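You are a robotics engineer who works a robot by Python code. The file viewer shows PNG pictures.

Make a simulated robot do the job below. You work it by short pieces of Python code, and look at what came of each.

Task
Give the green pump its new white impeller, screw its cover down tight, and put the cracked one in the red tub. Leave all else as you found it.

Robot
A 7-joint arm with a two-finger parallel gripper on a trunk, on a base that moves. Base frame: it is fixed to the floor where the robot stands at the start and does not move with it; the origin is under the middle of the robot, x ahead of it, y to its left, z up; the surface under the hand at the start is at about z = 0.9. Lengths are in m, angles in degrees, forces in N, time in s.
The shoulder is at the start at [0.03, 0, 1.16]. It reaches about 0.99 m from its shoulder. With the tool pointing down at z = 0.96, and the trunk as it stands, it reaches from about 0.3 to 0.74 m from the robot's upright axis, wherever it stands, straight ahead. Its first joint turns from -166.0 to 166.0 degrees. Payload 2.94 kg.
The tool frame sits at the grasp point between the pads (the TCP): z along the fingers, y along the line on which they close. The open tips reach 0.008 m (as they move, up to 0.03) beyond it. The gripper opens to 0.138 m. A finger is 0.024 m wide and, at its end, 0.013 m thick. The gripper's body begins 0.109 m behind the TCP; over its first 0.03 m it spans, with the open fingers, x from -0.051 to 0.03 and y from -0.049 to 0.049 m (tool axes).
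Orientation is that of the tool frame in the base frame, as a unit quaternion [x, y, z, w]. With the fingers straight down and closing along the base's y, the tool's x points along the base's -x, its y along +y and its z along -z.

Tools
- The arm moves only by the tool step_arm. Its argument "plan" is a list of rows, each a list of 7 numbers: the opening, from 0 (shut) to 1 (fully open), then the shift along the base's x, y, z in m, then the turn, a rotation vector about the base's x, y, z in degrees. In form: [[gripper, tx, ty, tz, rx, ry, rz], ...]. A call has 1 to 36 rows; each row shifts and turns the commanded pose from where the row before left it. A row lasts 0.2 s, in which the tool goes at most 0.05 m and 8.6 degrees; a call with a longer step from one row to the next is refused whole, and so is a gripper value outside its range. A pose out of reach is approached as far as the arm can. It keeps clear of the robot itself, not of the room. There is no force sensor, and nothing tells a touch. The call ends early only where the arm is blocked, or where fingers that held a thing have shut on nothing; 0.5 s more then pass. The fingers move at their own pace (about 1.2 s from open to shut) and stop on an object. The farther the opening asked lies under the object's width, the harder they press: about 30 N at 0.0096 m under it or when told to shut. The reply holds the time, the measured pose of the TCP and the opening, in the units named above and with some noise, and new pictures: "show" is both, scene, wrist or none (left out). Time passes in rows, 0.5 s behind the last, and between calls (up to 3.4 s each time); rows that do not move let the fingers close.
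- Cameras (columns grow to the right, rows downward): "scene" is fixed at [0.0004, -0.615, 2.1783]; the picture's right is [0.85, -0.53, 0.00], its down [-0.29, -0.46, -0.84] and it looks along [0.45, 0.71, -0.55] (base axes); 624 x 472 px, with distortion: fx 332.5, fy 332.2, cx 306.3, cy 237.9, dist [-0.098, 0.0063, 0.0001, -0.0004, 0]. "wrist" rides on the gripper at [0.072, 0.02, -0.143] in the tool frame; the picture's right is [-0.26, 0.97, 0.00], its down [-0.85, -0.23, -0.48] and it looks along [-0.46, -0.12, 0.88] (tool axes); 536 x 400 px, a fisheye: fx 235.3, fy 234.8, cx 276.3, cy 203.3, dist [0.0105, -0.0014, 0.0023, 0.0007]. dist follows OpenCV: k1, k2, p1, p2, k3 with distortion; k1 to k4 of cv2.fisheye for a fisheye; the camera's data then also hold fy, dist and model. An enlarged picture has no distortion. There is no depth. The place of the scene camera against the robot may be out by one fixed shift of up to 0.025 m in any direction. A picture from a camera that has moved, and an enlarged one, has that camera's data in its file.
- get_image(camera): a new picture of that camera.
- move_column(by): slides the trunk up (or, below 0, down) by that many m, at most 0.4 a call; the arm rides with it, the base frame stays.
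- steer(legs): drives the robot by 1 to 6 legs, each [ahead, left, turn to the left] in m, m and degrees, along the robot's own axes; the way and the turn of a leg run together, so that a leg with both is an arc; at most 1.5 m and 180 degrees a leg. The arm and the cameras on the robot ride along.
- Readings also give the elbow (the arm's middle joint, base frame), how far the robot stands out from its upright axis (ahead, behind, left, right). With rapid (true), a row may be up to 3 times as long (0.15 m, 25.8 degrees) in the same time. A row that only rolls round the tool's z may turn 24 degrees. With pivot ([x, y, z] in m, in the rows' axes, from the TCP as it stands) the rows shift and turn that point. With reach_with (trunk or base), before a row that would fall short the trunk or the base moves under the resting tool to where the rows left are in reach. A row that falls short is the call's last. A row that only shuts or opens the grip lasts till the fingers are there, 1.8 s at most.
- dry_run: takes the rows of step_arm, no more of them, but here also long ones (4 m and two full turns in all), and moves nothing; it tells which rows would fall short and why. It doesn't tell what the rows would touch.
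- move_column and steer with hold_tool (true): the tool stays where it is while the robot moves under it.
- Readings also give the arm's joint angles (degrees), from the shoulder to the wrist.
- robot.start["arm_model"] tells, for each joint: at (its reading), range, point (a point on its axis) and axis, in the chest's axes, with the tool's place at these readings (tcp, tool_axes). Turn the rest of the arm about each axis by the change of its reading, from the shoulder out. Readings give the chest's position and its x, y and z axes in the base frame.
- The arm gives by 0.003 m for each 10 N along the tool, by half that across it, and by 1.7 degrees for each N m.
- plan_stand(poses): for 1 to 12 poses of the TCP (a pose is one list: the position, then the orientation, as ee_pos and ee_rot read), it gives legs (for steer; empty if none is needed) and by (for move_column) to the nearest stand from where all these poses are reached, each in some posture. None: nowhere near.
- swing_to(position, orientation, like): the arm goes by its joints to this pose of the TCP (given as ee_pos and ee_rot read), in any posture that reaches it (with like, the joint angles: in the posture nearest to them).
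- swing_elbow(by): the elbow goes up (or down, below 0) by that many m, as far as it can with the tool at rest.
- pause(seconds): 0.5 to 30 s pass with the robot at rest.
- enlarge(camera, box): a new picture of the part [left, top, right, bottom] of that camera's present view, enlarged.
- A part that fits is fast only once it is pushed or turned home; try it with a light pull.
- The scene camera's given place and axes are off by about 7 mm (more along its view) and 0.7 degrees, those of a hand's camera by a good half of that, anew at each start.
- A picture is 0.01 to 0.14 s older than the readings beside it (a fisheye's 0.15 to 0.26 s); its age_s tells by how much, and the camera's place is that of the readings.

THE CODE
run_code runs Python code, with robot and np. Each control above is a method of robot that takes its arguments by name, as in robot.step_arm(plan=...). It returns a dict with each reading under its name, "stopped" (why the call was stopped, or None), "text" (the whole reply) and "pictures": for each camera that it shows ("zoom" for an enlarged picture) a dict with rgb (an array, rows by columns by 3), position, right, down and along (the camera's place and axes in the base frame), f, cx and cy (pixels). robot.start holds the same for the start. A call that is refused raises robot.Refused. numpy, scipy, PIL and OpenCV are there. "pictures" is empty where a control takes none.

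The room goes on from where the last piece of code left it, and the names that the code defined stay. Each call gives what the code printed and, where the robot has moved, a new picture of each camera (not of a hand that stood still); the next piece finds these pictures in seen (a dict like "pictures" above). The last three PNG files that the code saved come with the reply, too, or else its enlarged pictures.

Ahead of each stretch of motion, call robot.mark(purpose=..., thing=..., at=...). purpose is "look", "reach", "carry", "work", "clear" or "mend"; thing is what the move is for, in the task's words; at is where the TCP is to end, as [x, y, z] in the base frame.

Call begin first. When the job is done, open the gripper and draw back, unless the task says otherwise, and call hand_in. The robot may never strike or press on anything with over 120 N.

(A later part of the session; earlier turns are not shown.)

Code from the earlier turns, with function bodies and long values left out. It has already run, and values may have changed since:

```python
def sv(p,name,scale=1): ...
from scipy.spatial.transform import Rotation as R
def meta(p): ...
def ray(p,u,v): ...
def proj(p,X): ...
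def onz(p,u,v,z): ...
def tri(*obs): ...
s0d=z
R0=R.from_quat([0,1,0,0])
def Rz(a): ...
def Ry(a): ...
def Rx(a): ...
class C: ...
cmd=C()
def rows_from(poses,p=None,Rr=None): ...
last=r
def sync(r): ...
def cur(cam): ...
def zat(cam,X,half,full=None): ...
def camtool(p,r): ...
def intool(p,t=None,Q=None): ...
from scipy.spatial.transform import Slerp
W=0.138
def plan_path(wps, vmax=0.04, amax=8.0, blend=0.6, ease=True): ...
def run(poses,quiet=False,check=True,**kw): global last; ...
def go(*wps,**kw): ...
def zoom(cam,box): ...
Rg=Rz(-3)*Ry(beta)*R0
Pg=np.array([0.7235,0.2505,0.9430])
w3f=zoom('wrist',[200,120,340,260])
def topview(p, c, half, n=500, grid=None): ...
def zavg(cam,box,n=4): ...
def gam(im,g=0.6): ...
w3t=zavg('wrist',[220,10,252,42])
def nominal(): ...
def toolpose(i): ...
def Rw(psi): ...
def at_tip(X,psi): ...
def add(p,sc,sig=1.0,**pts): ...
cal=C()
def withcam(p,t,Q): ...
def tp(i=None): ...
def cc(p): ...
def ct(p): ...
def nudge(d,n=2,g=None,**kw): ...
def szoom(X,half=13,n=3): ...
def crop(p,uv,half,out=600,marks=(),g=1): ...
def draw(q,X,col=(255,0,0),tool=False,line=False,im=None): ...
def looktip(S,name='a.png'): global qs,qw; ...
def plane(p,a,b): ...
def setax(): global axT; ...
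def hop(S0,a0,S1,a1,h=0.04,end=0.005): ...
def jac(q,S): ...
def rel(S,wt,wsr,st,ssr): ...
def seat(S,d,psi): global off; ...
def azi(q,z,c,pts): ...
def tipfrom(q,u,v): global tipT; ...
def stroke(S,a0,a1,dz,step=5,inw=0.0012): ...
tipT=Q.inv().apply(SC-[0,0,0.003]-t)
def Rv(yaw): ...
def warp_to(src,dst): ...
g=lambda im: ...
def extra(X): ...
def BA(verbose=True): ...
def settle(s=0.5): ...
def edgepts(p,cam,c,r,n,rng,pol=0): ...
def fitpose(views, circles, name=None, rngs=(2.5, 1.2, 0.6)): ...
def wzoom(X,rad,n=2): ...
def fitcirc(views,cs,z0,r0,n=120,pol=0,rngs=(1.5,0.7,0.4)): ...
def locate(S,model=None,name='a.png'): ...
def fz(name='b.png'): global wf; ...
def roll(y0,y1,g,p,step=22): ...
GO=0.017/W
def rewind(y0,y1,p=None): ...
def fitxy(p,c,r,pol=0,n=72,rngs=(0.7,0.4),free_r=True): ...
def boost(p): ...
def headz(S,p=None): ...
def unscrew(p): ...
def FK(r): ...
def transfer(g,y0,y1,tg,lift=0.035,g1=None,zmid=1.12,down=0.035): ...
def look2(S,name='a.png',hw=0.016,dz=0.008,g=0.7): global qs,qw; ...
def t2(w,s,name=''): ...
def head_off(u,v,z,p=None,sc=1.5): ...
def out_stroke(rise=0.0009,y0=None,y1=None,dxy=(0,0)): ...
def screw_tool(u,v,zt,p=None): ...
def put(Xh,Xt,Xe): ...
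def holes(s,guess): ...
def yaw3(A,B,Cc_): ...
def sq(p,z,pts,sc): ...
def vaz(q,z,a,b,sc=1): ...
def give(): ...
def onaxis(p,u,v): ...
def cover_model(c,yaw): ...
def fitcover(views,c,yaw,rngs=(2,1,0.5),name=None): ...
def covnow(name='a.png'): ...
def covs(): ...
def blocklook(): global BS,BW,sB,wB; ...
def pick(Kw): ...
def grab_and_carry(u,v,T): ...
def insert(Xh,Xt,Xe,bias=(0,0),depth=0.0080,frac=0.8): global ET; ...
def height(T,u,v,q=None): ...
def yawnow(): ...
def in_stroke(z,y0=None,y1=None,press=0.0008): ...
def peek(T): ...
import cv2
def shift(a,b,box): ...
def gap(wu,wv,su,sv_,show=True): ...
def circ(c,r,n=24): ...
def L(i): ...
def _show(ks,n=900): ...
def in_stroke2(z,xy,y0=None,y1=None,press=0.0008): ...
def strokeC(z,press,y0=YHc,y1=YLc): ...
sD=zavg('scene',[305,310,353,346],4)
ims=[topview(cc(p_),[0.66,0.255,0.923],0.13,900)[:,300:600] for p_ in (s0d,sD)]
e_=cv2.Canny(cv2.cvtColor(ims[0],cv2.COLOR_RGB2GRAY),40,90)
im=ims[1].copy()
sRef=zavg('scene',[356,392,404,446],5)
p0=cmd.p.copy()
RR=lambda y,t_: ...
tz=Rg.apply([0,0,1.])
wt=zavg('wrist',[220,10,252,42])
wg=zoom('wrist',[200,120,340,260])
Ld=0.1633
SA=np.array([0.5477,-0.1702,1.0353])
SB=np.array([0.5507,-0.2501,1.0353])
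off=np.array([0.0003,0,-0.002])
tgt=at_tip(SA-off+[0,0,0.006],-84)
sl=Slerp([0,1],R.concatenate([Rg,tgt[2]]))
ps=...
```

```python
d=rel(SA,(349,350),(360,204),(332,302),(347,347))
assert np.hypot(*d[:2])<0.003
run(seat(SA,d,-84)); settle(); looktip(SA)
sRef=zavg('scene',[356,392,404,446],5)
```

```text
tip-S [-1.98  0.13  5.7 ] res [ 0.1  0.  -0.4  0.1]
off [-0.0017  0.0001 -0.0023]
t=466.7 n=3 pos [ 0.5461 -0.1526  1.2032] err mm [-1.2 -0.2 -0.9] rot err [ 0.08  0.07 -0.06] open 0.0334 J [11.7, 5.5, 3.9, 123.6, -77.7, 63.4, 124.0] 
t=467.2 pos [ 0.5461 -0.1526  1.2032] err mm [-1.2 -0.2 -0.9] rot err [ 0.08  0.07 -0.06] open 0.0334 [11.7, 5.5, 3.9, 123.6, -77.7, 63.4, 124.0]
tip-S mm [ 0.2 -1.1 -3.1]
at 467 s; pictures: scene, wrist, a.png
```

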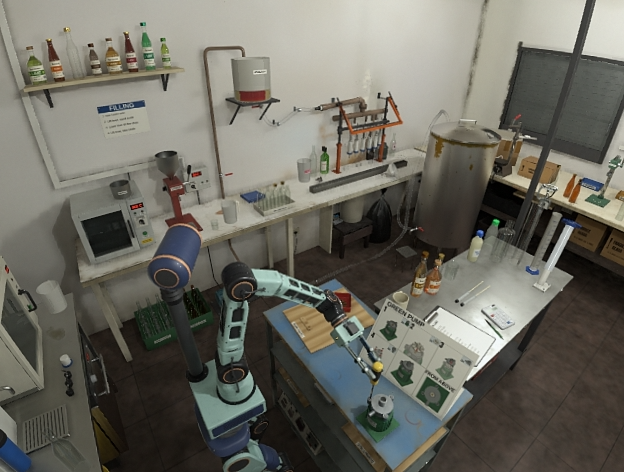

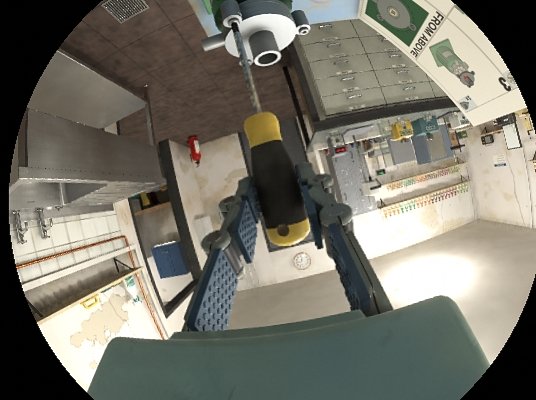

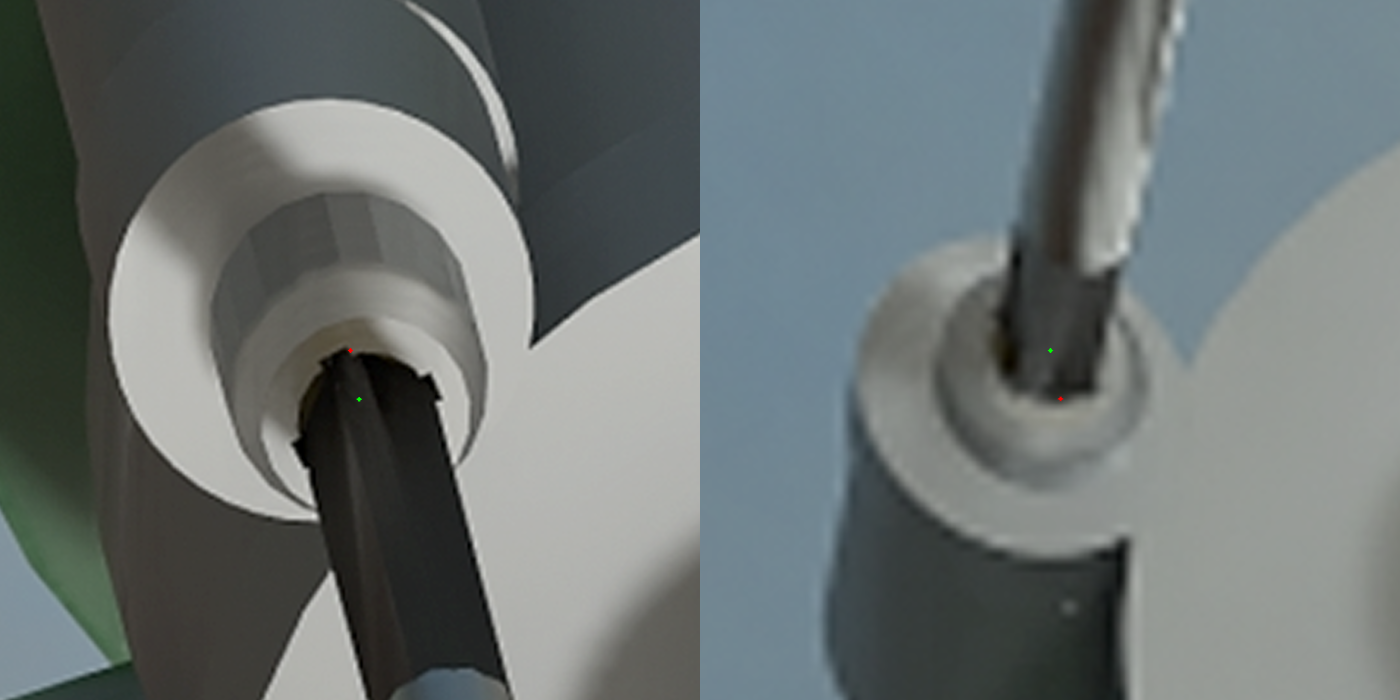

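```python
def pumpcheck(name='b.png'):
    global sNow
    sNow=zavg('scene',[356,392,404,446],5); out=[]
    for nm,box in [('L',(100,185,150,250)),('F',(255,400,325,445)),('R',(435,250,485,305))]:
        l_,t_,r_,b_=box; A_=cv2.cvtColor(sRef['rgb'],cv2.COLOR_RGB2GRAY).astype(np.float32); B_=cv2.cvtColor(sNow['rgb'],cv2.COLOR_RGB2GRAY).astype(np.float32)
        up=lambda x:cv2.resize(x,None,fx=4,fy=4,interpolation=cv2.INTER_CUBIC)
        m=cv2.matchTemplate(up(B_[t_-20:b_+20,l_-20:r_+20]),up(A_[t_:b_,l_:r_]),cv2.TM_CCOEFF_NORMED); y_,x_=np.unravel_index(m.argmax(),m.shape)
        c_=np.array([(l_+r_)/2,(t_+b_)/2]); X0=onz(cc(sRef),*c_,0.905); X1=onz(cc(sRef),*(c_+[x_/4-20,y_/4-20]),0.905); out.append((X0,X1)); print(nm,((X1-X0)*1e3)[:2].round(2),end='; ')
    a0=out[2][0]-out[0][0]; a1=out[2][1]-out[0][1]; print('pump turned',round(np.degrees(np.arctan2(a1[1],a1[0])-np.arctan2(a0[1],a0[0])),2))
def handle(name='b.png'):
    global wh
    wh=zoom('wrist',[200,120,340,260]); e_=cv2.Canny(cv2.cvtColor(wg['rgb'],cv2.COLOR_RGB2GRAY),40,90); im=gam(wh,0.7); im[e_>0]=(255,0,0); sv(im,name,1.5)
off=np.array([-0.0008,0,-0.0015])
robot.mark(purpose='work',thing='cover screw',at=at_tip(SA-[0,0,0.003],-114)[1].tolist())
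run([at_tip(SA-off+[0,0,-0.0065]-Rz(-84).apply([0.0012,0,0]),-84)]+stroke(SA,-84,-114,-0.0068,5)); settle(); looktip(SA); pumpcheck(); handle()
```

```text
t=469.1 n=7 pos [ 0.5544 -0.1514  1.204 ] err mm [-1.8  1.2  2. ] rot err [-0.11 -0.08  0.71] open 0.0334 J [11.3, 24.2, 4.6, 97.3, -61.8, 89.7, 126.5] 
t=469.6 pos [ 0.5544 -0.1515  1.204 ] err mm [-1.8  1.1  2. ] rot err [-0.16 -0.11  0.63] open 0.0334 [11.3, 24.2, 4.6, 97.3, -61.8, 89.7, 126.5]
tip-S mm [ 0.1  1.1 -4.2]
L [0. 0.]; F [0. 0.]; R [0. 0.]; pump turned 0.0
at 470 s; pictures: scene, wrist, a.png, b.png
```

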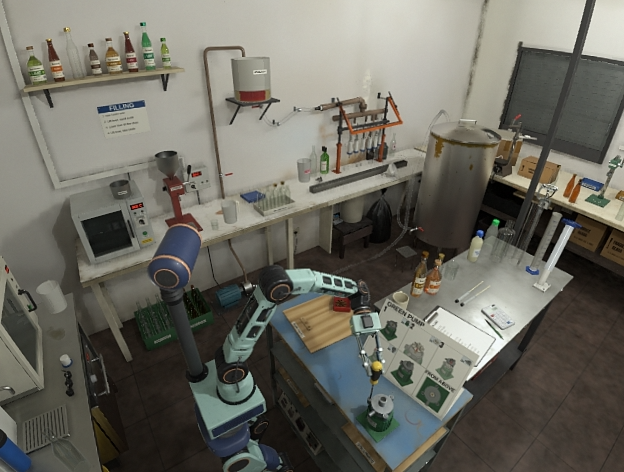

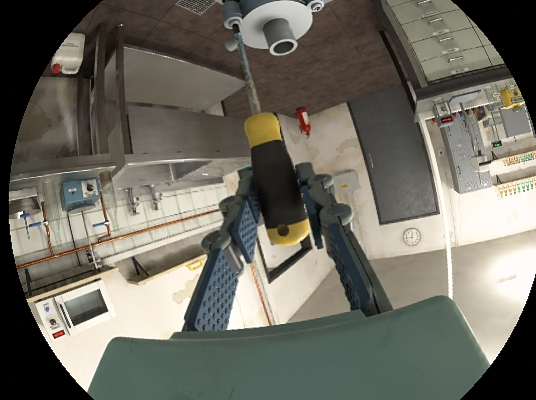

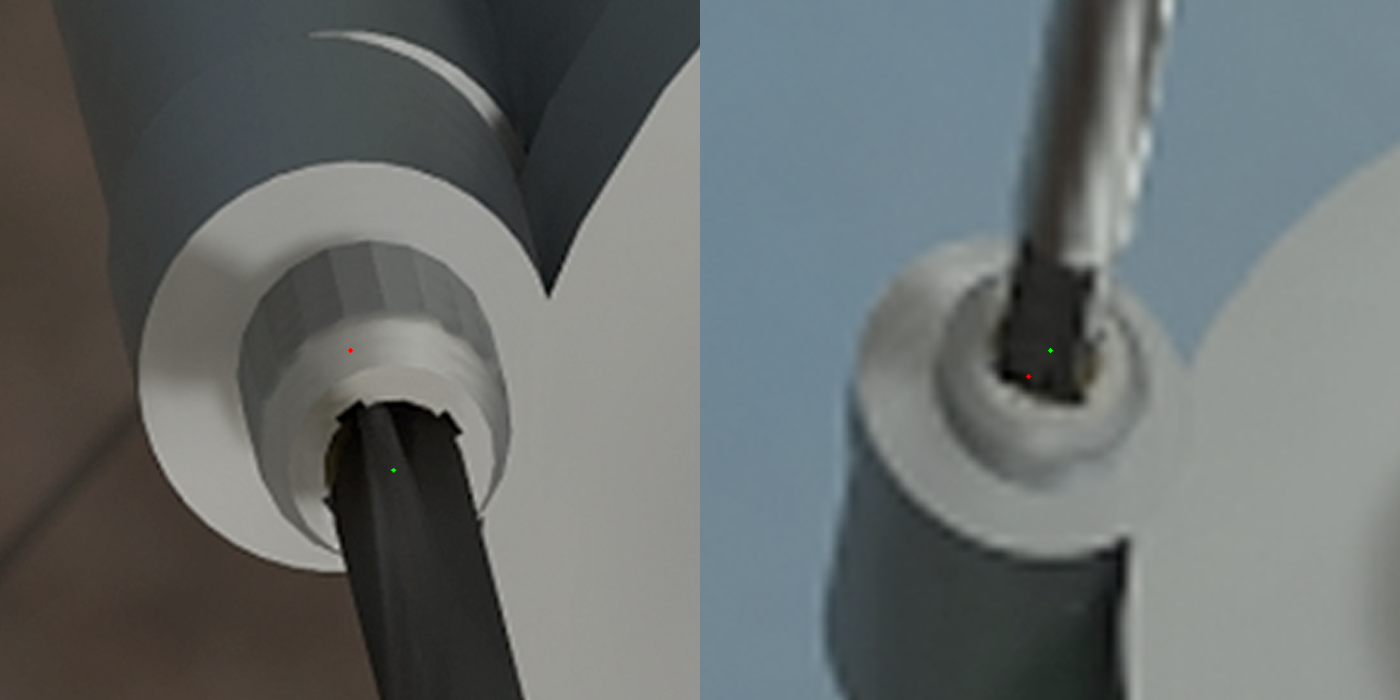

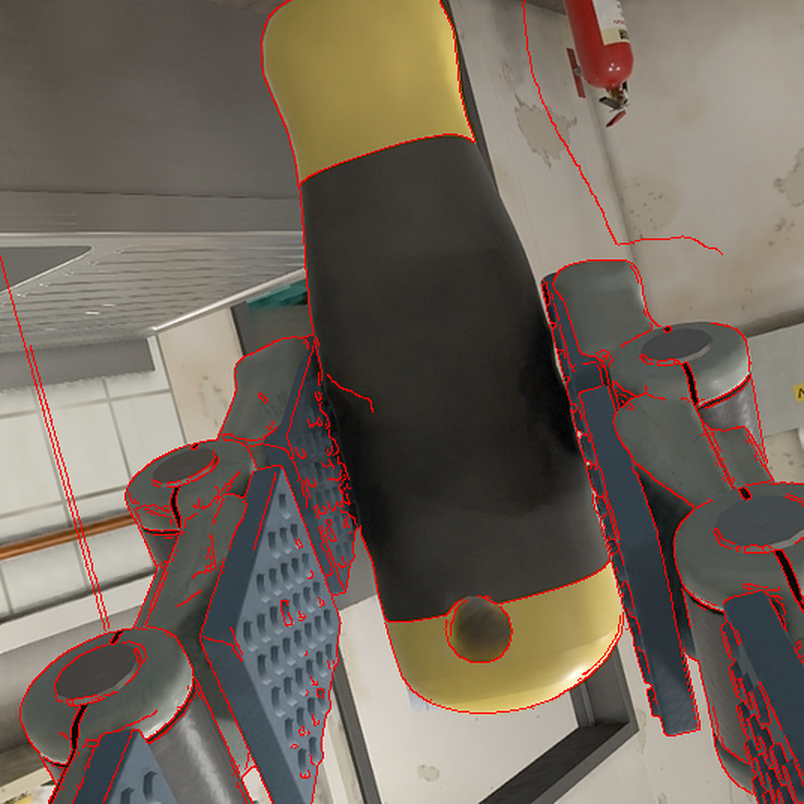

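```python
azi(qw,SA[2],(392,469),[(349,409),(453,421)])
run(stroke(SA,-114,-144,-0.0068,5)); settle(); looktip(SA); pumpcheck(); handle()
```

```text
az 80.4 r mm 3.25
az 84.1 r mm 3.24
t=471.2 n=6 pos [ 0.5634 -0.1575  1.2035] err mm [-0.5  1.3  1.5] rot err [ 0.13 -0.03  1.11] open 0.0334 J [11.8, 43.6, -3.8, 64.7, -48.3, 112.1, 125.8] 
t=471.7 pos [ 0.5633 -0.1576  1.2035] err mm [-0.6  1.2  1.5] rot err [0.19 0.09 1.03] open 0.0334 [11.8, 43.5, -3.8, 64.7, -48.3, 112.1, 125.8]
tip-S mm [ 1.2  1.8 -3.9]
L [0. 0.]; F [0. 0.]; R [0. 0.]; pump turned 0.0
at 472 s; pictures: scene, wrist, a.png, b.png
```

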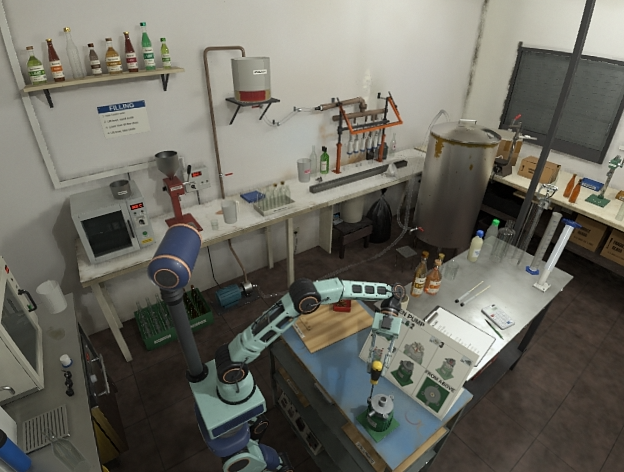

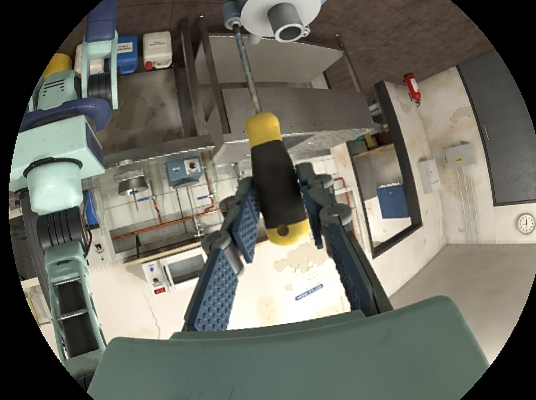

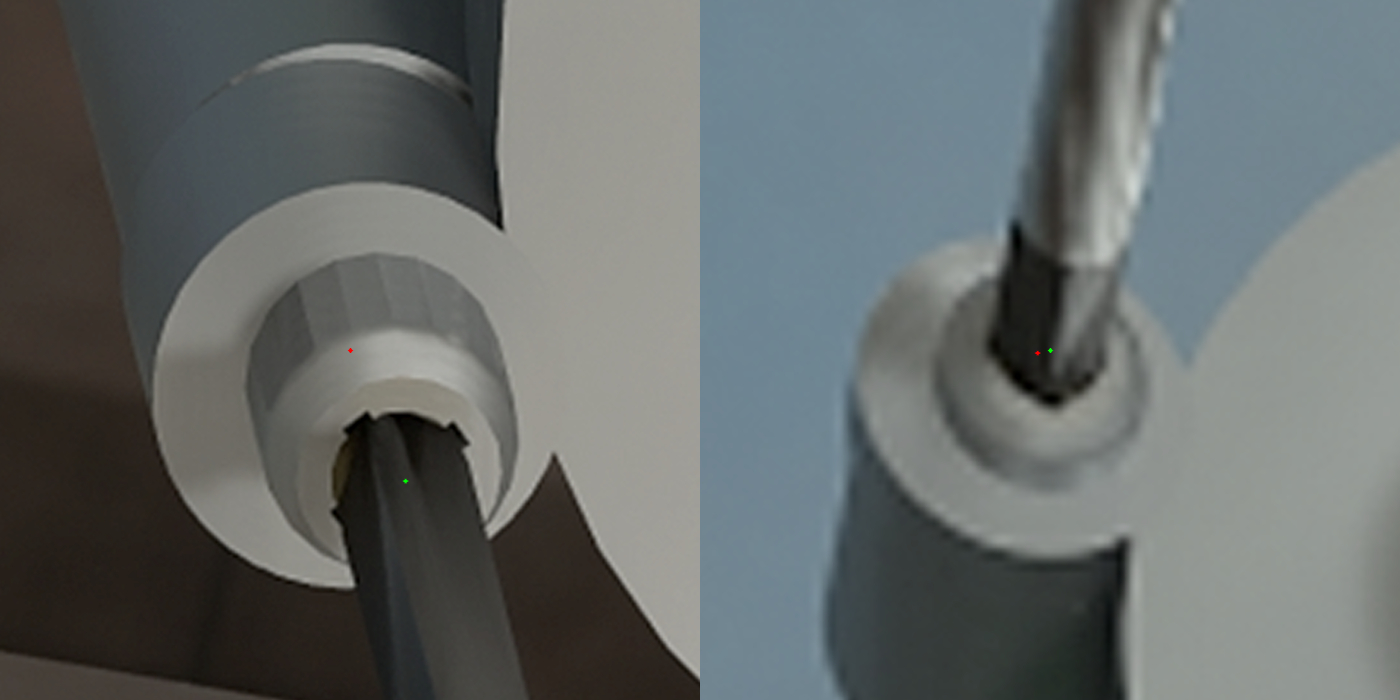

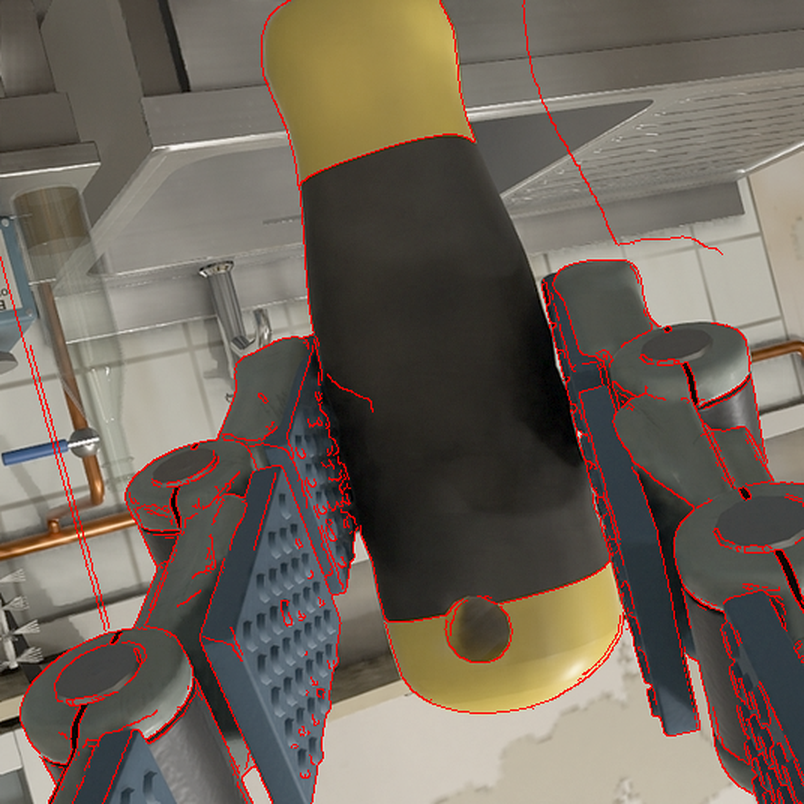

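```python
azi(qw,SA[2],(400,481),[(357,420),(461,432)])
print([j['range'] for j in robot.start['arm_model']['joints']] if 'joints' in robot.start['arm_model'] else robot.start['arm_model'])
print(robot.dry_run(plan=rows_from(stroke(SA,-144,-184,-0.0068,4)))['text'])
print(last['text'])
```

```text
az 50.6 r mm 3.3
az 55.7 r mm 3.29
{'at': [-12.45, 9.13, -4.05, 83.99, 0.69, 86.9, 8.37], 'range': [[-164.0, 164.0], [-84.0, 118.0], [-147.0, 147.0], [2.0, 147.0], [-164.0, 164.0], [-115.0, 115.0], [-172.0, 172.0]], 'point': [[0.03, 0.0, -0.14], [0.03, 0.0, 0.0], [0.0468, 0.0037, 0.1066], [0.1192, 0.0172, 0.35], [0.2316, 0.0342, 0.3781], [0.4667, 0.069, 0.3653], [0.4667, 0.069, 0.2953]], 'axis': [[0.0, 0.0, -1.0], [-0.2155, 0.9765, 0.0], [0.155, 0.0342, 0.9873], [-0.1469, 0.9891, -0.0112], [0.9878, 0.1461, -0.054], [-0.1462, 0.9892, 0.0007], [0.0, 0.0007, -1.0]], 'slides': [False, False, False, False, False, False, False], 'tcp': [0.4667, 0.0692, 0.0933], 'tool_axes': [[-1.0, -0.0007, 0.0], [-0.0007, 1.0, 0.0007], [0.0, 0.0007, -1.0]]}
would fall short: row 4, 5, 6, 7, 8, 9, 10 (row 4: joint 6 at its end (1 is at the shoulder); short by 0.001 m and 4.0 degrees; no clear posture reaches the last pose from here; it does with the base 0.2 m ahead and 0.0 to the left; with reach_with the robot looks for a place from which the rows are in reach)
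time: 471.7
ee_pos: [0.5633, -0.1576, 1.2035]
ee_rot: [0.805, 0.265, -0.501, 0.175]
opening: 0.0334
joint angles: [11.8, 43.5, -3.8, 64.7, -48.3, 112.1, 125.8]
elbow: [0.4248, 0.0806, 1.3996]
trunk travel left (down, up): [-0.38, 0.073]
robot x, y, heading: [0.1325, 0.1416, -0.1]
stands out: [0.679, 0.283, 0.283, 0.34]
chest position: [0.1294, 0.1402, 1.1596]
chest axes: [[1.0, -0.0032, 0.0004], [0.0033, 1.0, -0.0004], [-0.0004, 0.0004, 1.0]]
at 472 s; pictures: scene, wrist
```

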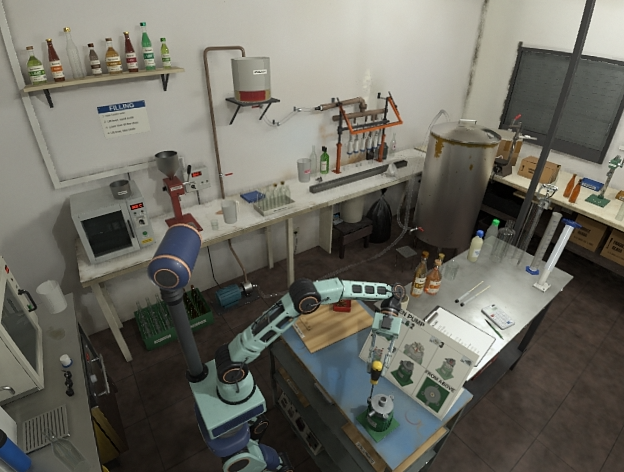

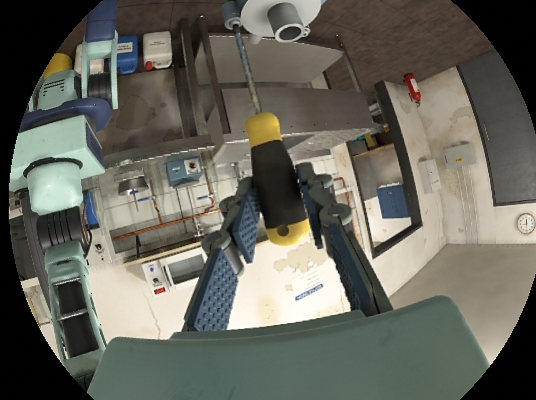

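```python
run(stroke(SA,-144,-155,-0.0068,4)); settle(); looktip(SA); pumpcheck(); handle()
```

```text
t=472.7 n=3 pos [ 0.5627 -0.1624  1.2024] err mm [-3.1 -0.5  0.4] rot err [0.36 0.71 1.03] open 0.0338 J [-0.3, 57.9, -45.0, 49.5, -21.1, 114.8, 111.2] 
t=473.2 pos [ 0.5629 -0.1623  1.2024] err mm [-2.9 -0.4  0.4] rot err [0.39 0.65 0.6 ] open 0.0338 [-0.2, 58.0, -45.0, 49.4, -21.1, 114.8, 111.2]
tip-S mm [-2.5  1.  -4.3]
L [0. 0.]; F [0. 0.]; R [0. 0.]; pump turned 0.0
at 473 s; pictures: scene, wrist, a.png, b.png
```

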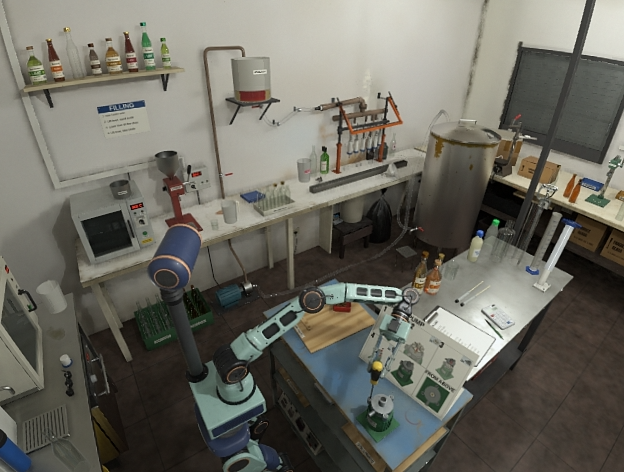

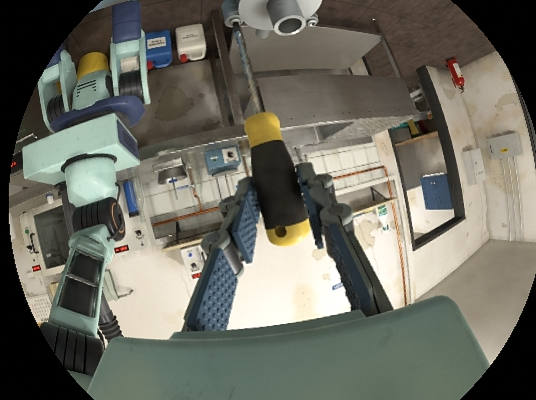

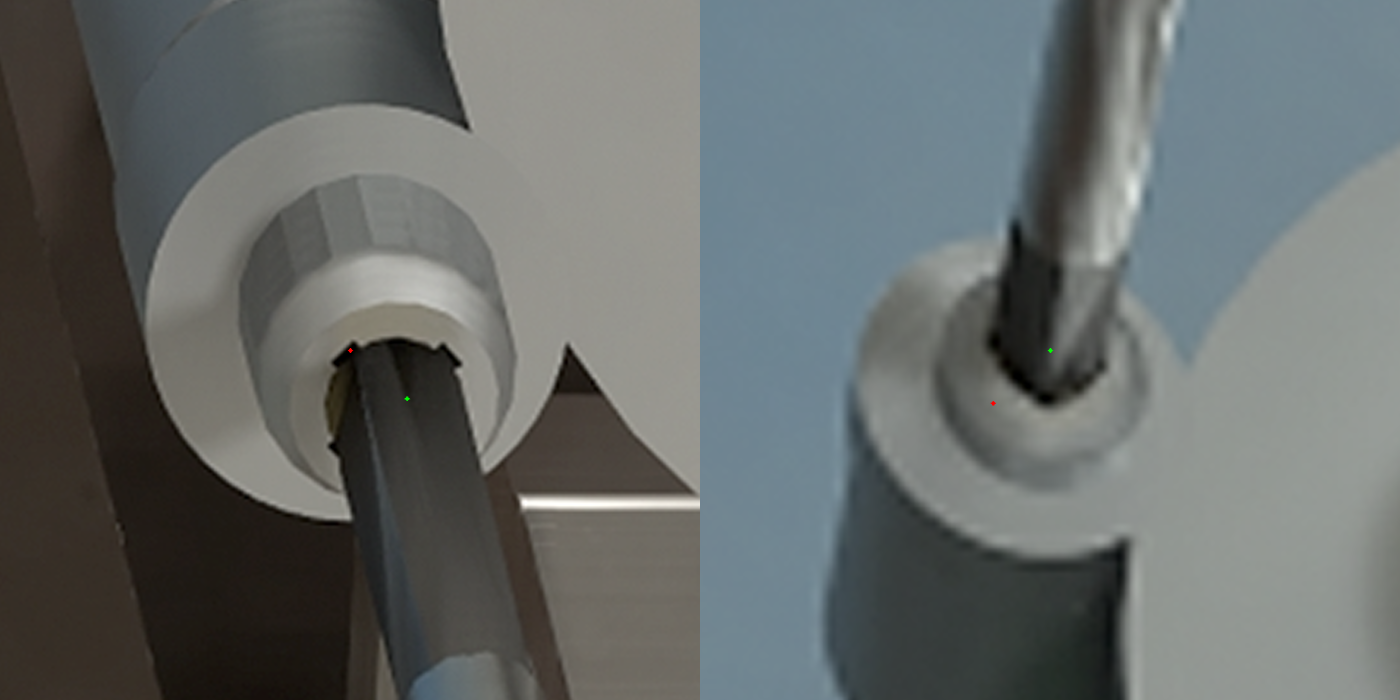

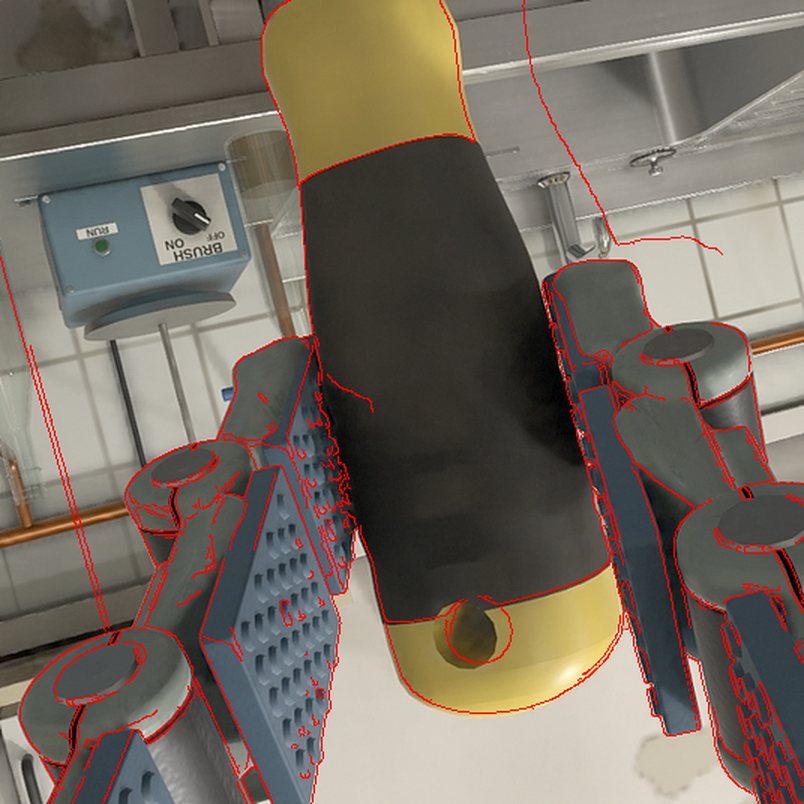

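```python
azi(qw,SA[2],(394,409),[(344,353),(452,352)])
qA_end=qw
o_old=off.copy()
ps=[at_tip(SA-off+[0,0,-0.0045],-149)]
off=np.array([0.0005,0,-0.0015])
robot.mark(purpose='reach',thing='cover screw',at=at_tip(SB+[0,0,0.005],-54)[1].tolist())
_sv=(cmd.p.copy(),cmd.R); cmd.p,cmd.R=ps[0][1],ps[0][2]
ps+=hop(SA,-146,SB,-54,0.03,0.005); cmd.p,cmd.R=_sv
print(np.array([p_+Q_.apply(tipT) for g_,p_,Q_ in ps]))
run(ps); settle(); looktip(SB); handle()
```

```text
az 45.7 r mm 3.22
az 50.4 r mm 3.35
[[ 0.5485 -0.1702  1.0323]
 [ 0.5481 -0.1703  1.038 ]
 [ 0.5474 -0.1719  1.0478]
 [ 0.5473 -0.1773  1.0565]
 [ 0.5476 -0.1843  1.0634]
 [ 0.5478 -0.192   1.0665]
 [ 0.5479 -0.2002  1.0668]
 [ 0.5482 -0.2081  1.0668]
 [ 0.5485 -0.2157  1.0668]
 [ 0.5489 -0.2229  1.0668]
 [ 0.5493 -0.2298  1.0668]
 [ 0.5497 -0.2363  1.0659]
 [ 0.55   -0.242   1.0612]
 [ 0.5502 -0.2469  1.054 ]
 [ 0.5502 -0.2497  1.0464]
 [ 0.5502 -0.2501  1.0418]]
t=476.9 n=16 pos [ 0.5377 -0.2359  1.212 ] err mm [-1.8 -0.3 -1.8] rot err [ 0.06 -0.08 -0.04] open 0.0338 J [-31.9, -14.0, -63.0, 134.1, -117.6, 29.5, 120.6] 
t=477.4 pos [ 0.538  -0.236   1.2123] err mm [-1.5 -0.4 -1.5] rot err [ 0.06 -0.08 -0.04] open 0.0338 [-31.9, -14.0, -63.0, 134.1, -117.5, 29.5, 120.5]
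tip-S mm [-1.9 -0.1  5. ]
at 477 s; pictures: scene, wrist, a.png, b.png
```

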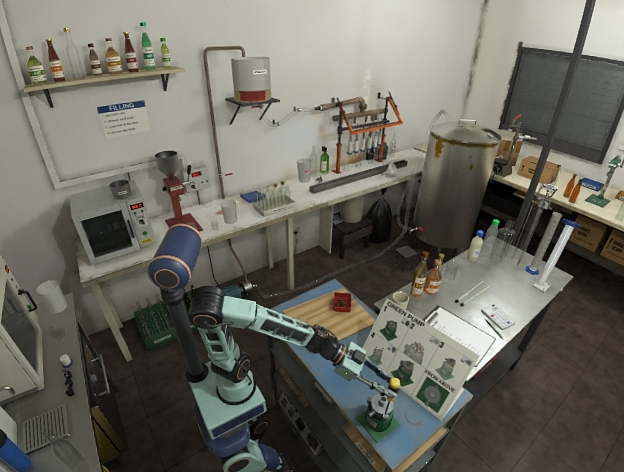

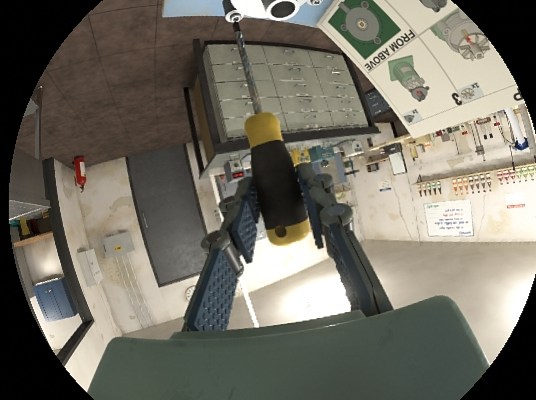

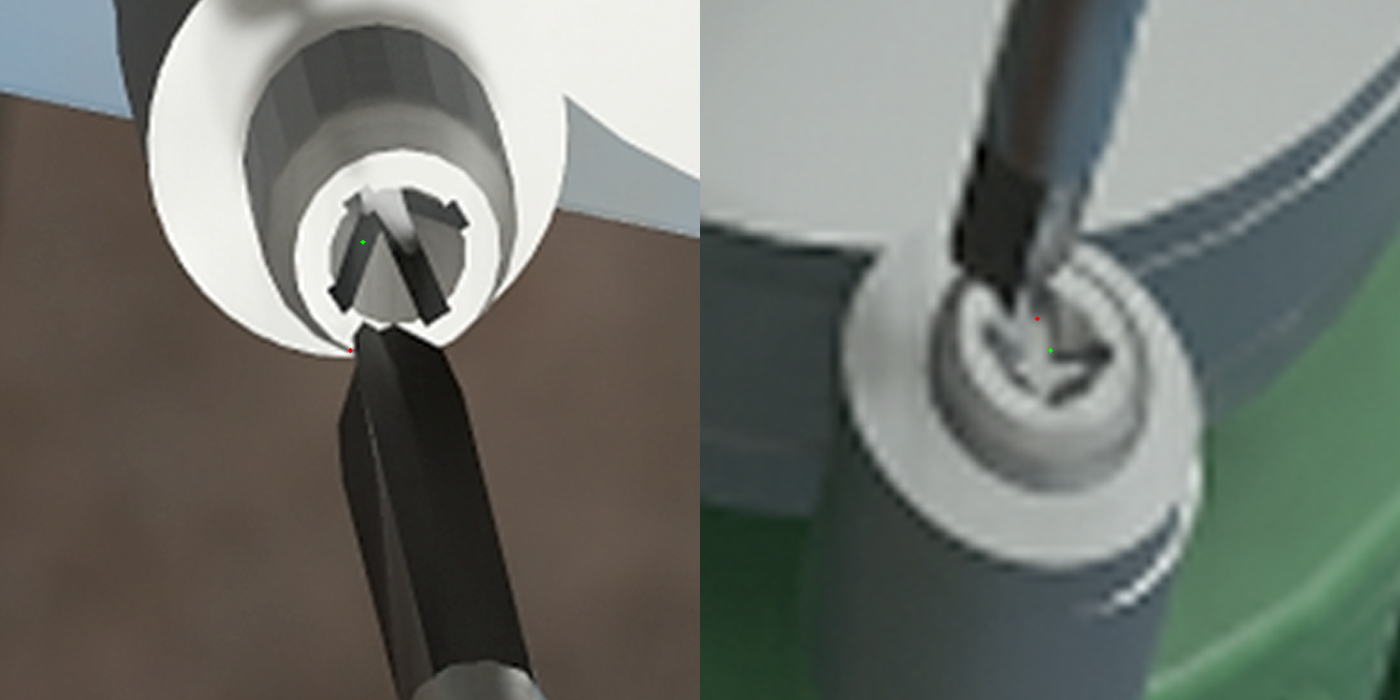

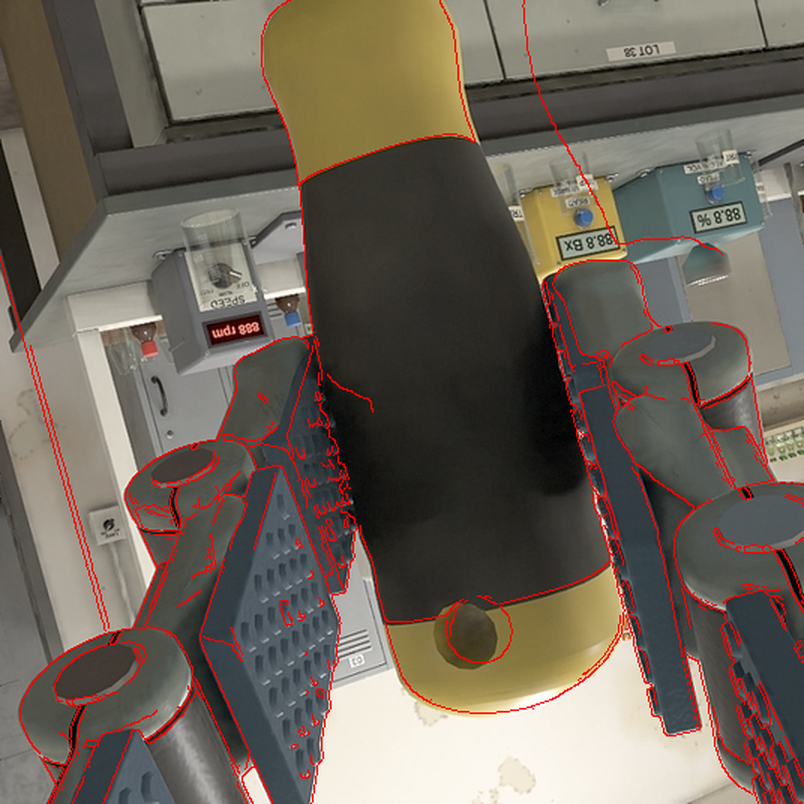

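```python
tipfrom(qw,377,330)
d=rel(SB,(377,330),(398,256),(318,312),(347,349))
assert np.hypot(*d[:2])<0.0035
run(seat(SB,d,-54)); settle(); looktip(SB); wg=wh
```

```text
tipT [ 0.1471 -0.0019  0.0909]
tip-S [-2.33  0.73  4.41] res [ 0.1  0.  -0.4  0.3]
off [-0.0027 -0.0004 -0.0021]
t=478.2 n=3 pos [ 0.5412 -0.2371  1.2034] err mm [-1.5 -1.9 -0.5] rot err [ 0.1  -0.14  0.01] open 0.0338 J [-34.4, -11.8, -66.1, 134.6, -121.5, 29.2, 125.5] 
t=478.7 pos [ 0.5412 -0.2371  1.2034] err mm [-1.5 -1.9 -0.5] rot err [ 0.1  -0.14  0.01] open 0.0338 [-34.3, -11.8, -66.0, 134.6, -121.5, 29.2, 125.5]
tip-S mm [ 1.1 -0.8 -3.5]
at 479 s; pictures: scene, wrist, a.png
```

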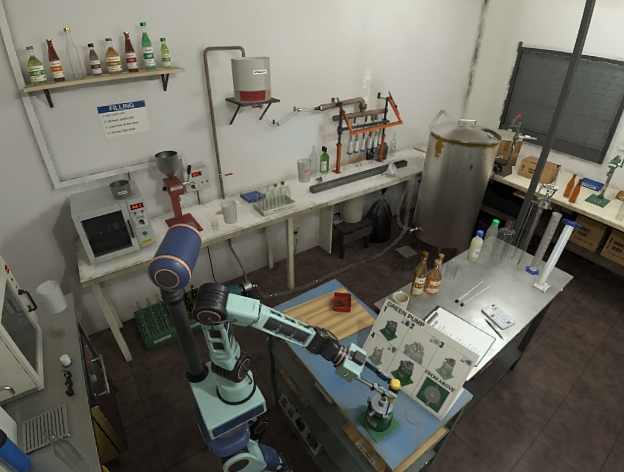

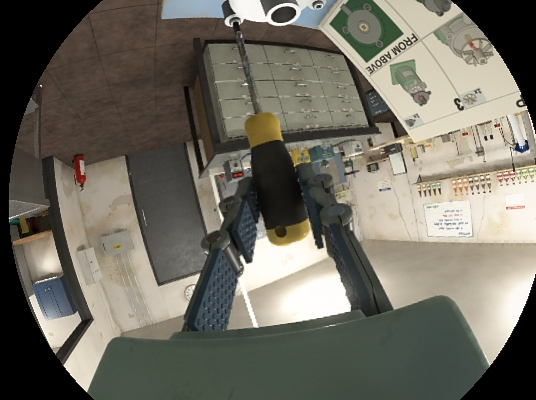

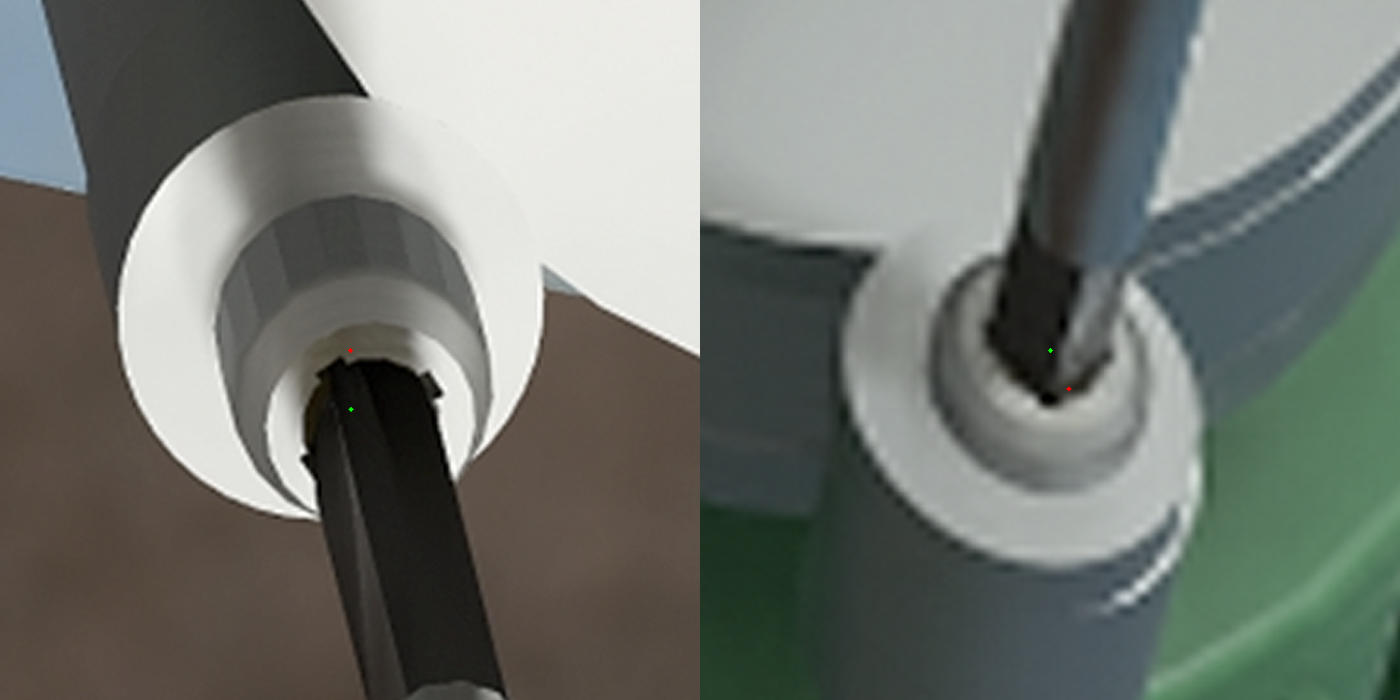

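```python
off=np.array([-0.0012,0.0,-0.0015])
robot.mark(purpose='work',thing='cover screw',at=at_tip(SB-[0,0,0.003],-125)[1].tolist())
run([at_tip(SB-off+[0,0,-0.0068]-Rz(-54).apply([0.0008,0,0]),-55)]+stroke(SB,-55,-71,-0.007,4,0.0008)+stroke(SB,-71,-116,-0.007,5,0.0008)); settle(); looktip(SB); pumpcheck(); handle()
```

```text
t=482.0 n=14 pos [ 0.5591 -0.2333  1.2025] err mm [-1.  -0.2  0.7] rot err [-0.16  0.45  1.19] open 0.0338 J [-17.3, 37.6, -49.8, 90.4, -40.4, 67.9, 106.7] 
t=482.5 pos [ 0.5591 -0.2335  1.2025] err mm [-1.  -0.4  0.7] rot err [-0.15  0.68  0.94] open 0.0338 [-17.3, 37.6, -49.8, 90.3, -40.3, 67.9, 106.6]
tip-S mm [-1.1 -1.  -3.7]
L [0. 0.]; F [0. 0.]; R [0. 0.]; pump turned 0.0
at 482 s; pictures: scene, wrist, a.png, b.png
```

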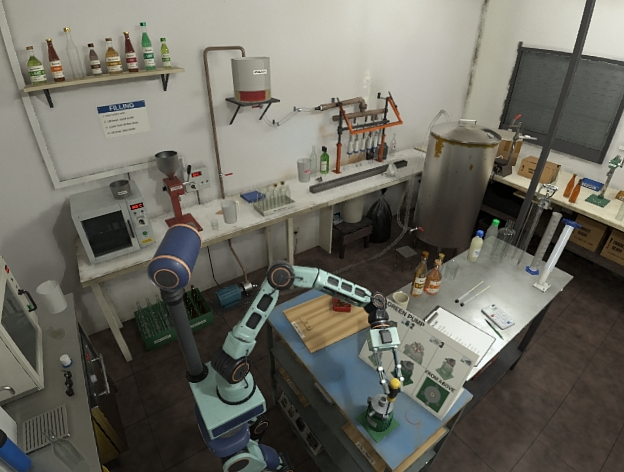

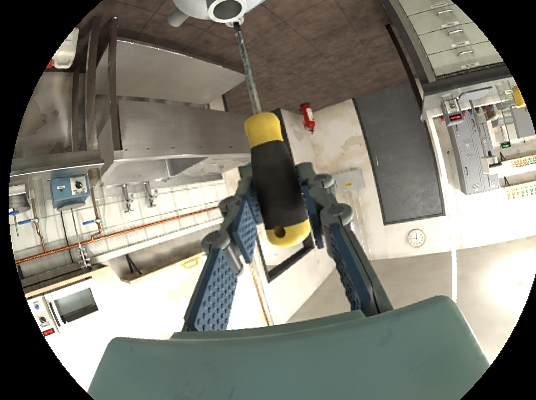

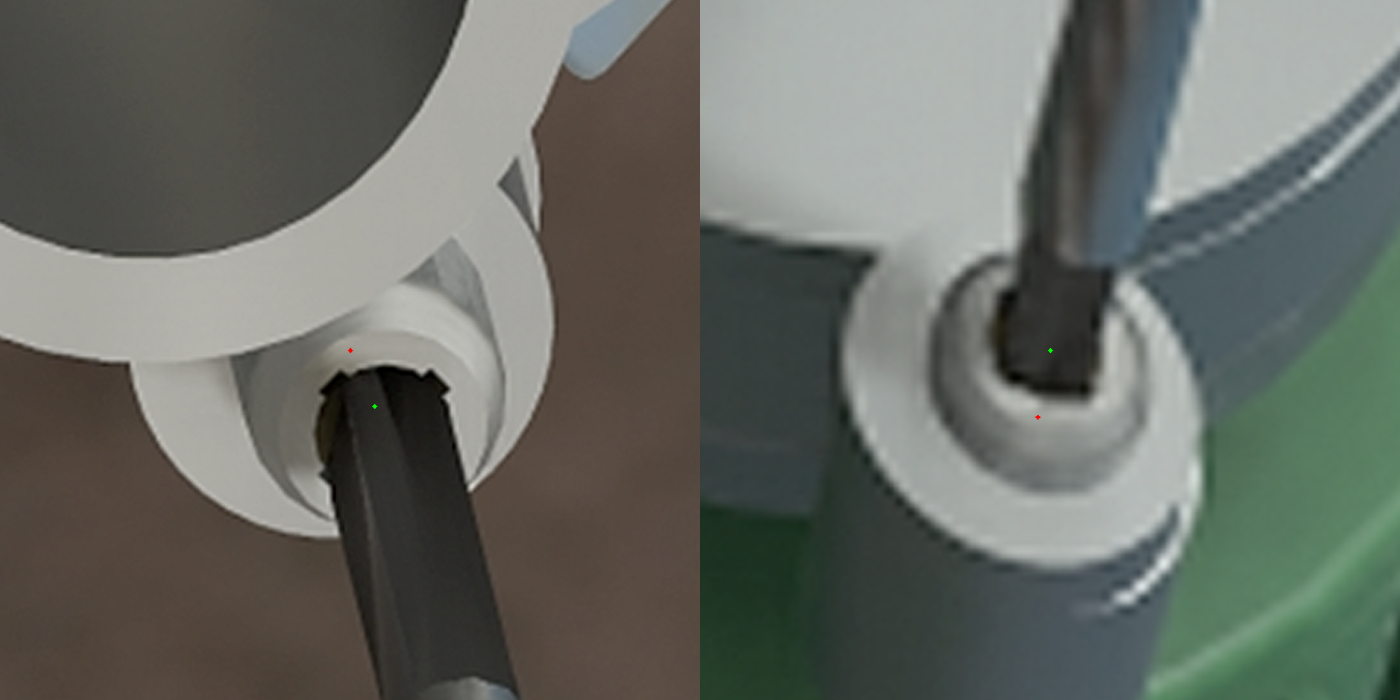

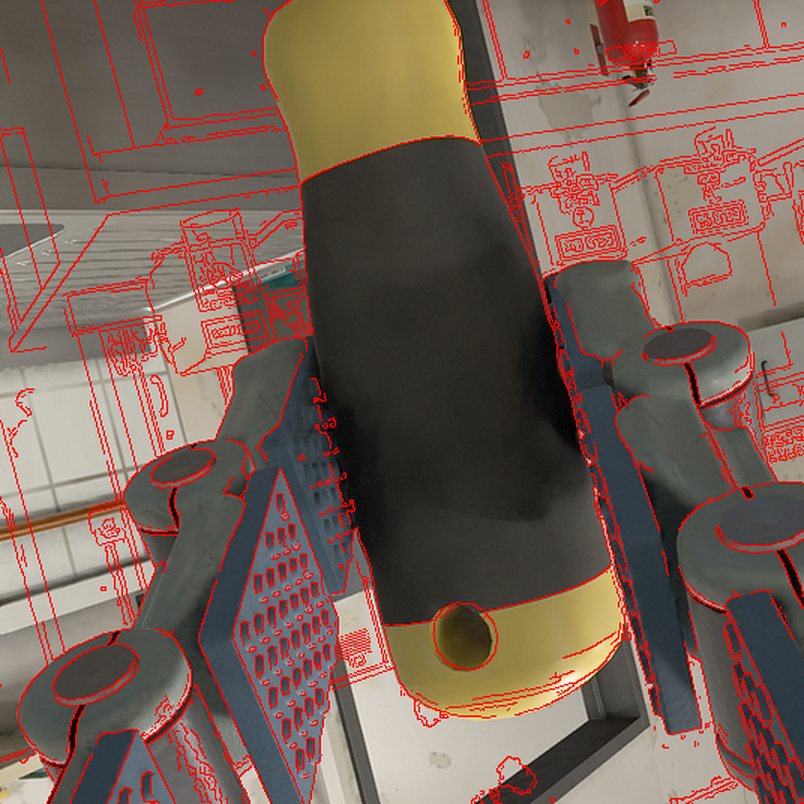

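```python
azi(qw,SB[2],(383,436),[(330,382),(439,381)])
run(stroke(SB,-116,-128,-0.007,3,0.0008)); settle(); looktip(SB); pumpcheck(); handle()
```

```text
az 87.7 r mm 3.27
az 0.3 r mm 3.27
t=483.8 n=4 pos [ 0.5613 -0.2353  1.2024] err mm [-2.1 -0.1  0.6] rot err [-0.32  0.55  0.74] open 0.0333 J [-10.2, 45.7, -48.3, 76.3, -32.4, 80.7, 105.3] 
t=484.3 pos [ 0.5615 -0.2356  1.2024] err mm [-1.9 -0.4  0.6] rot err [-0.24  0.59  0.68] open 0.0333 [-10.0, 45.8, -48.3, 76.1, -32.3, 80.9, 105.1]
tip-S mm [-1.3 -0.2 -4.6]
L [0. 0.]; F [0. 0.]; R [0. 0.]; pump turned 0.0
at 484 s; pictures: scene, wrist, a.png, b.png
```

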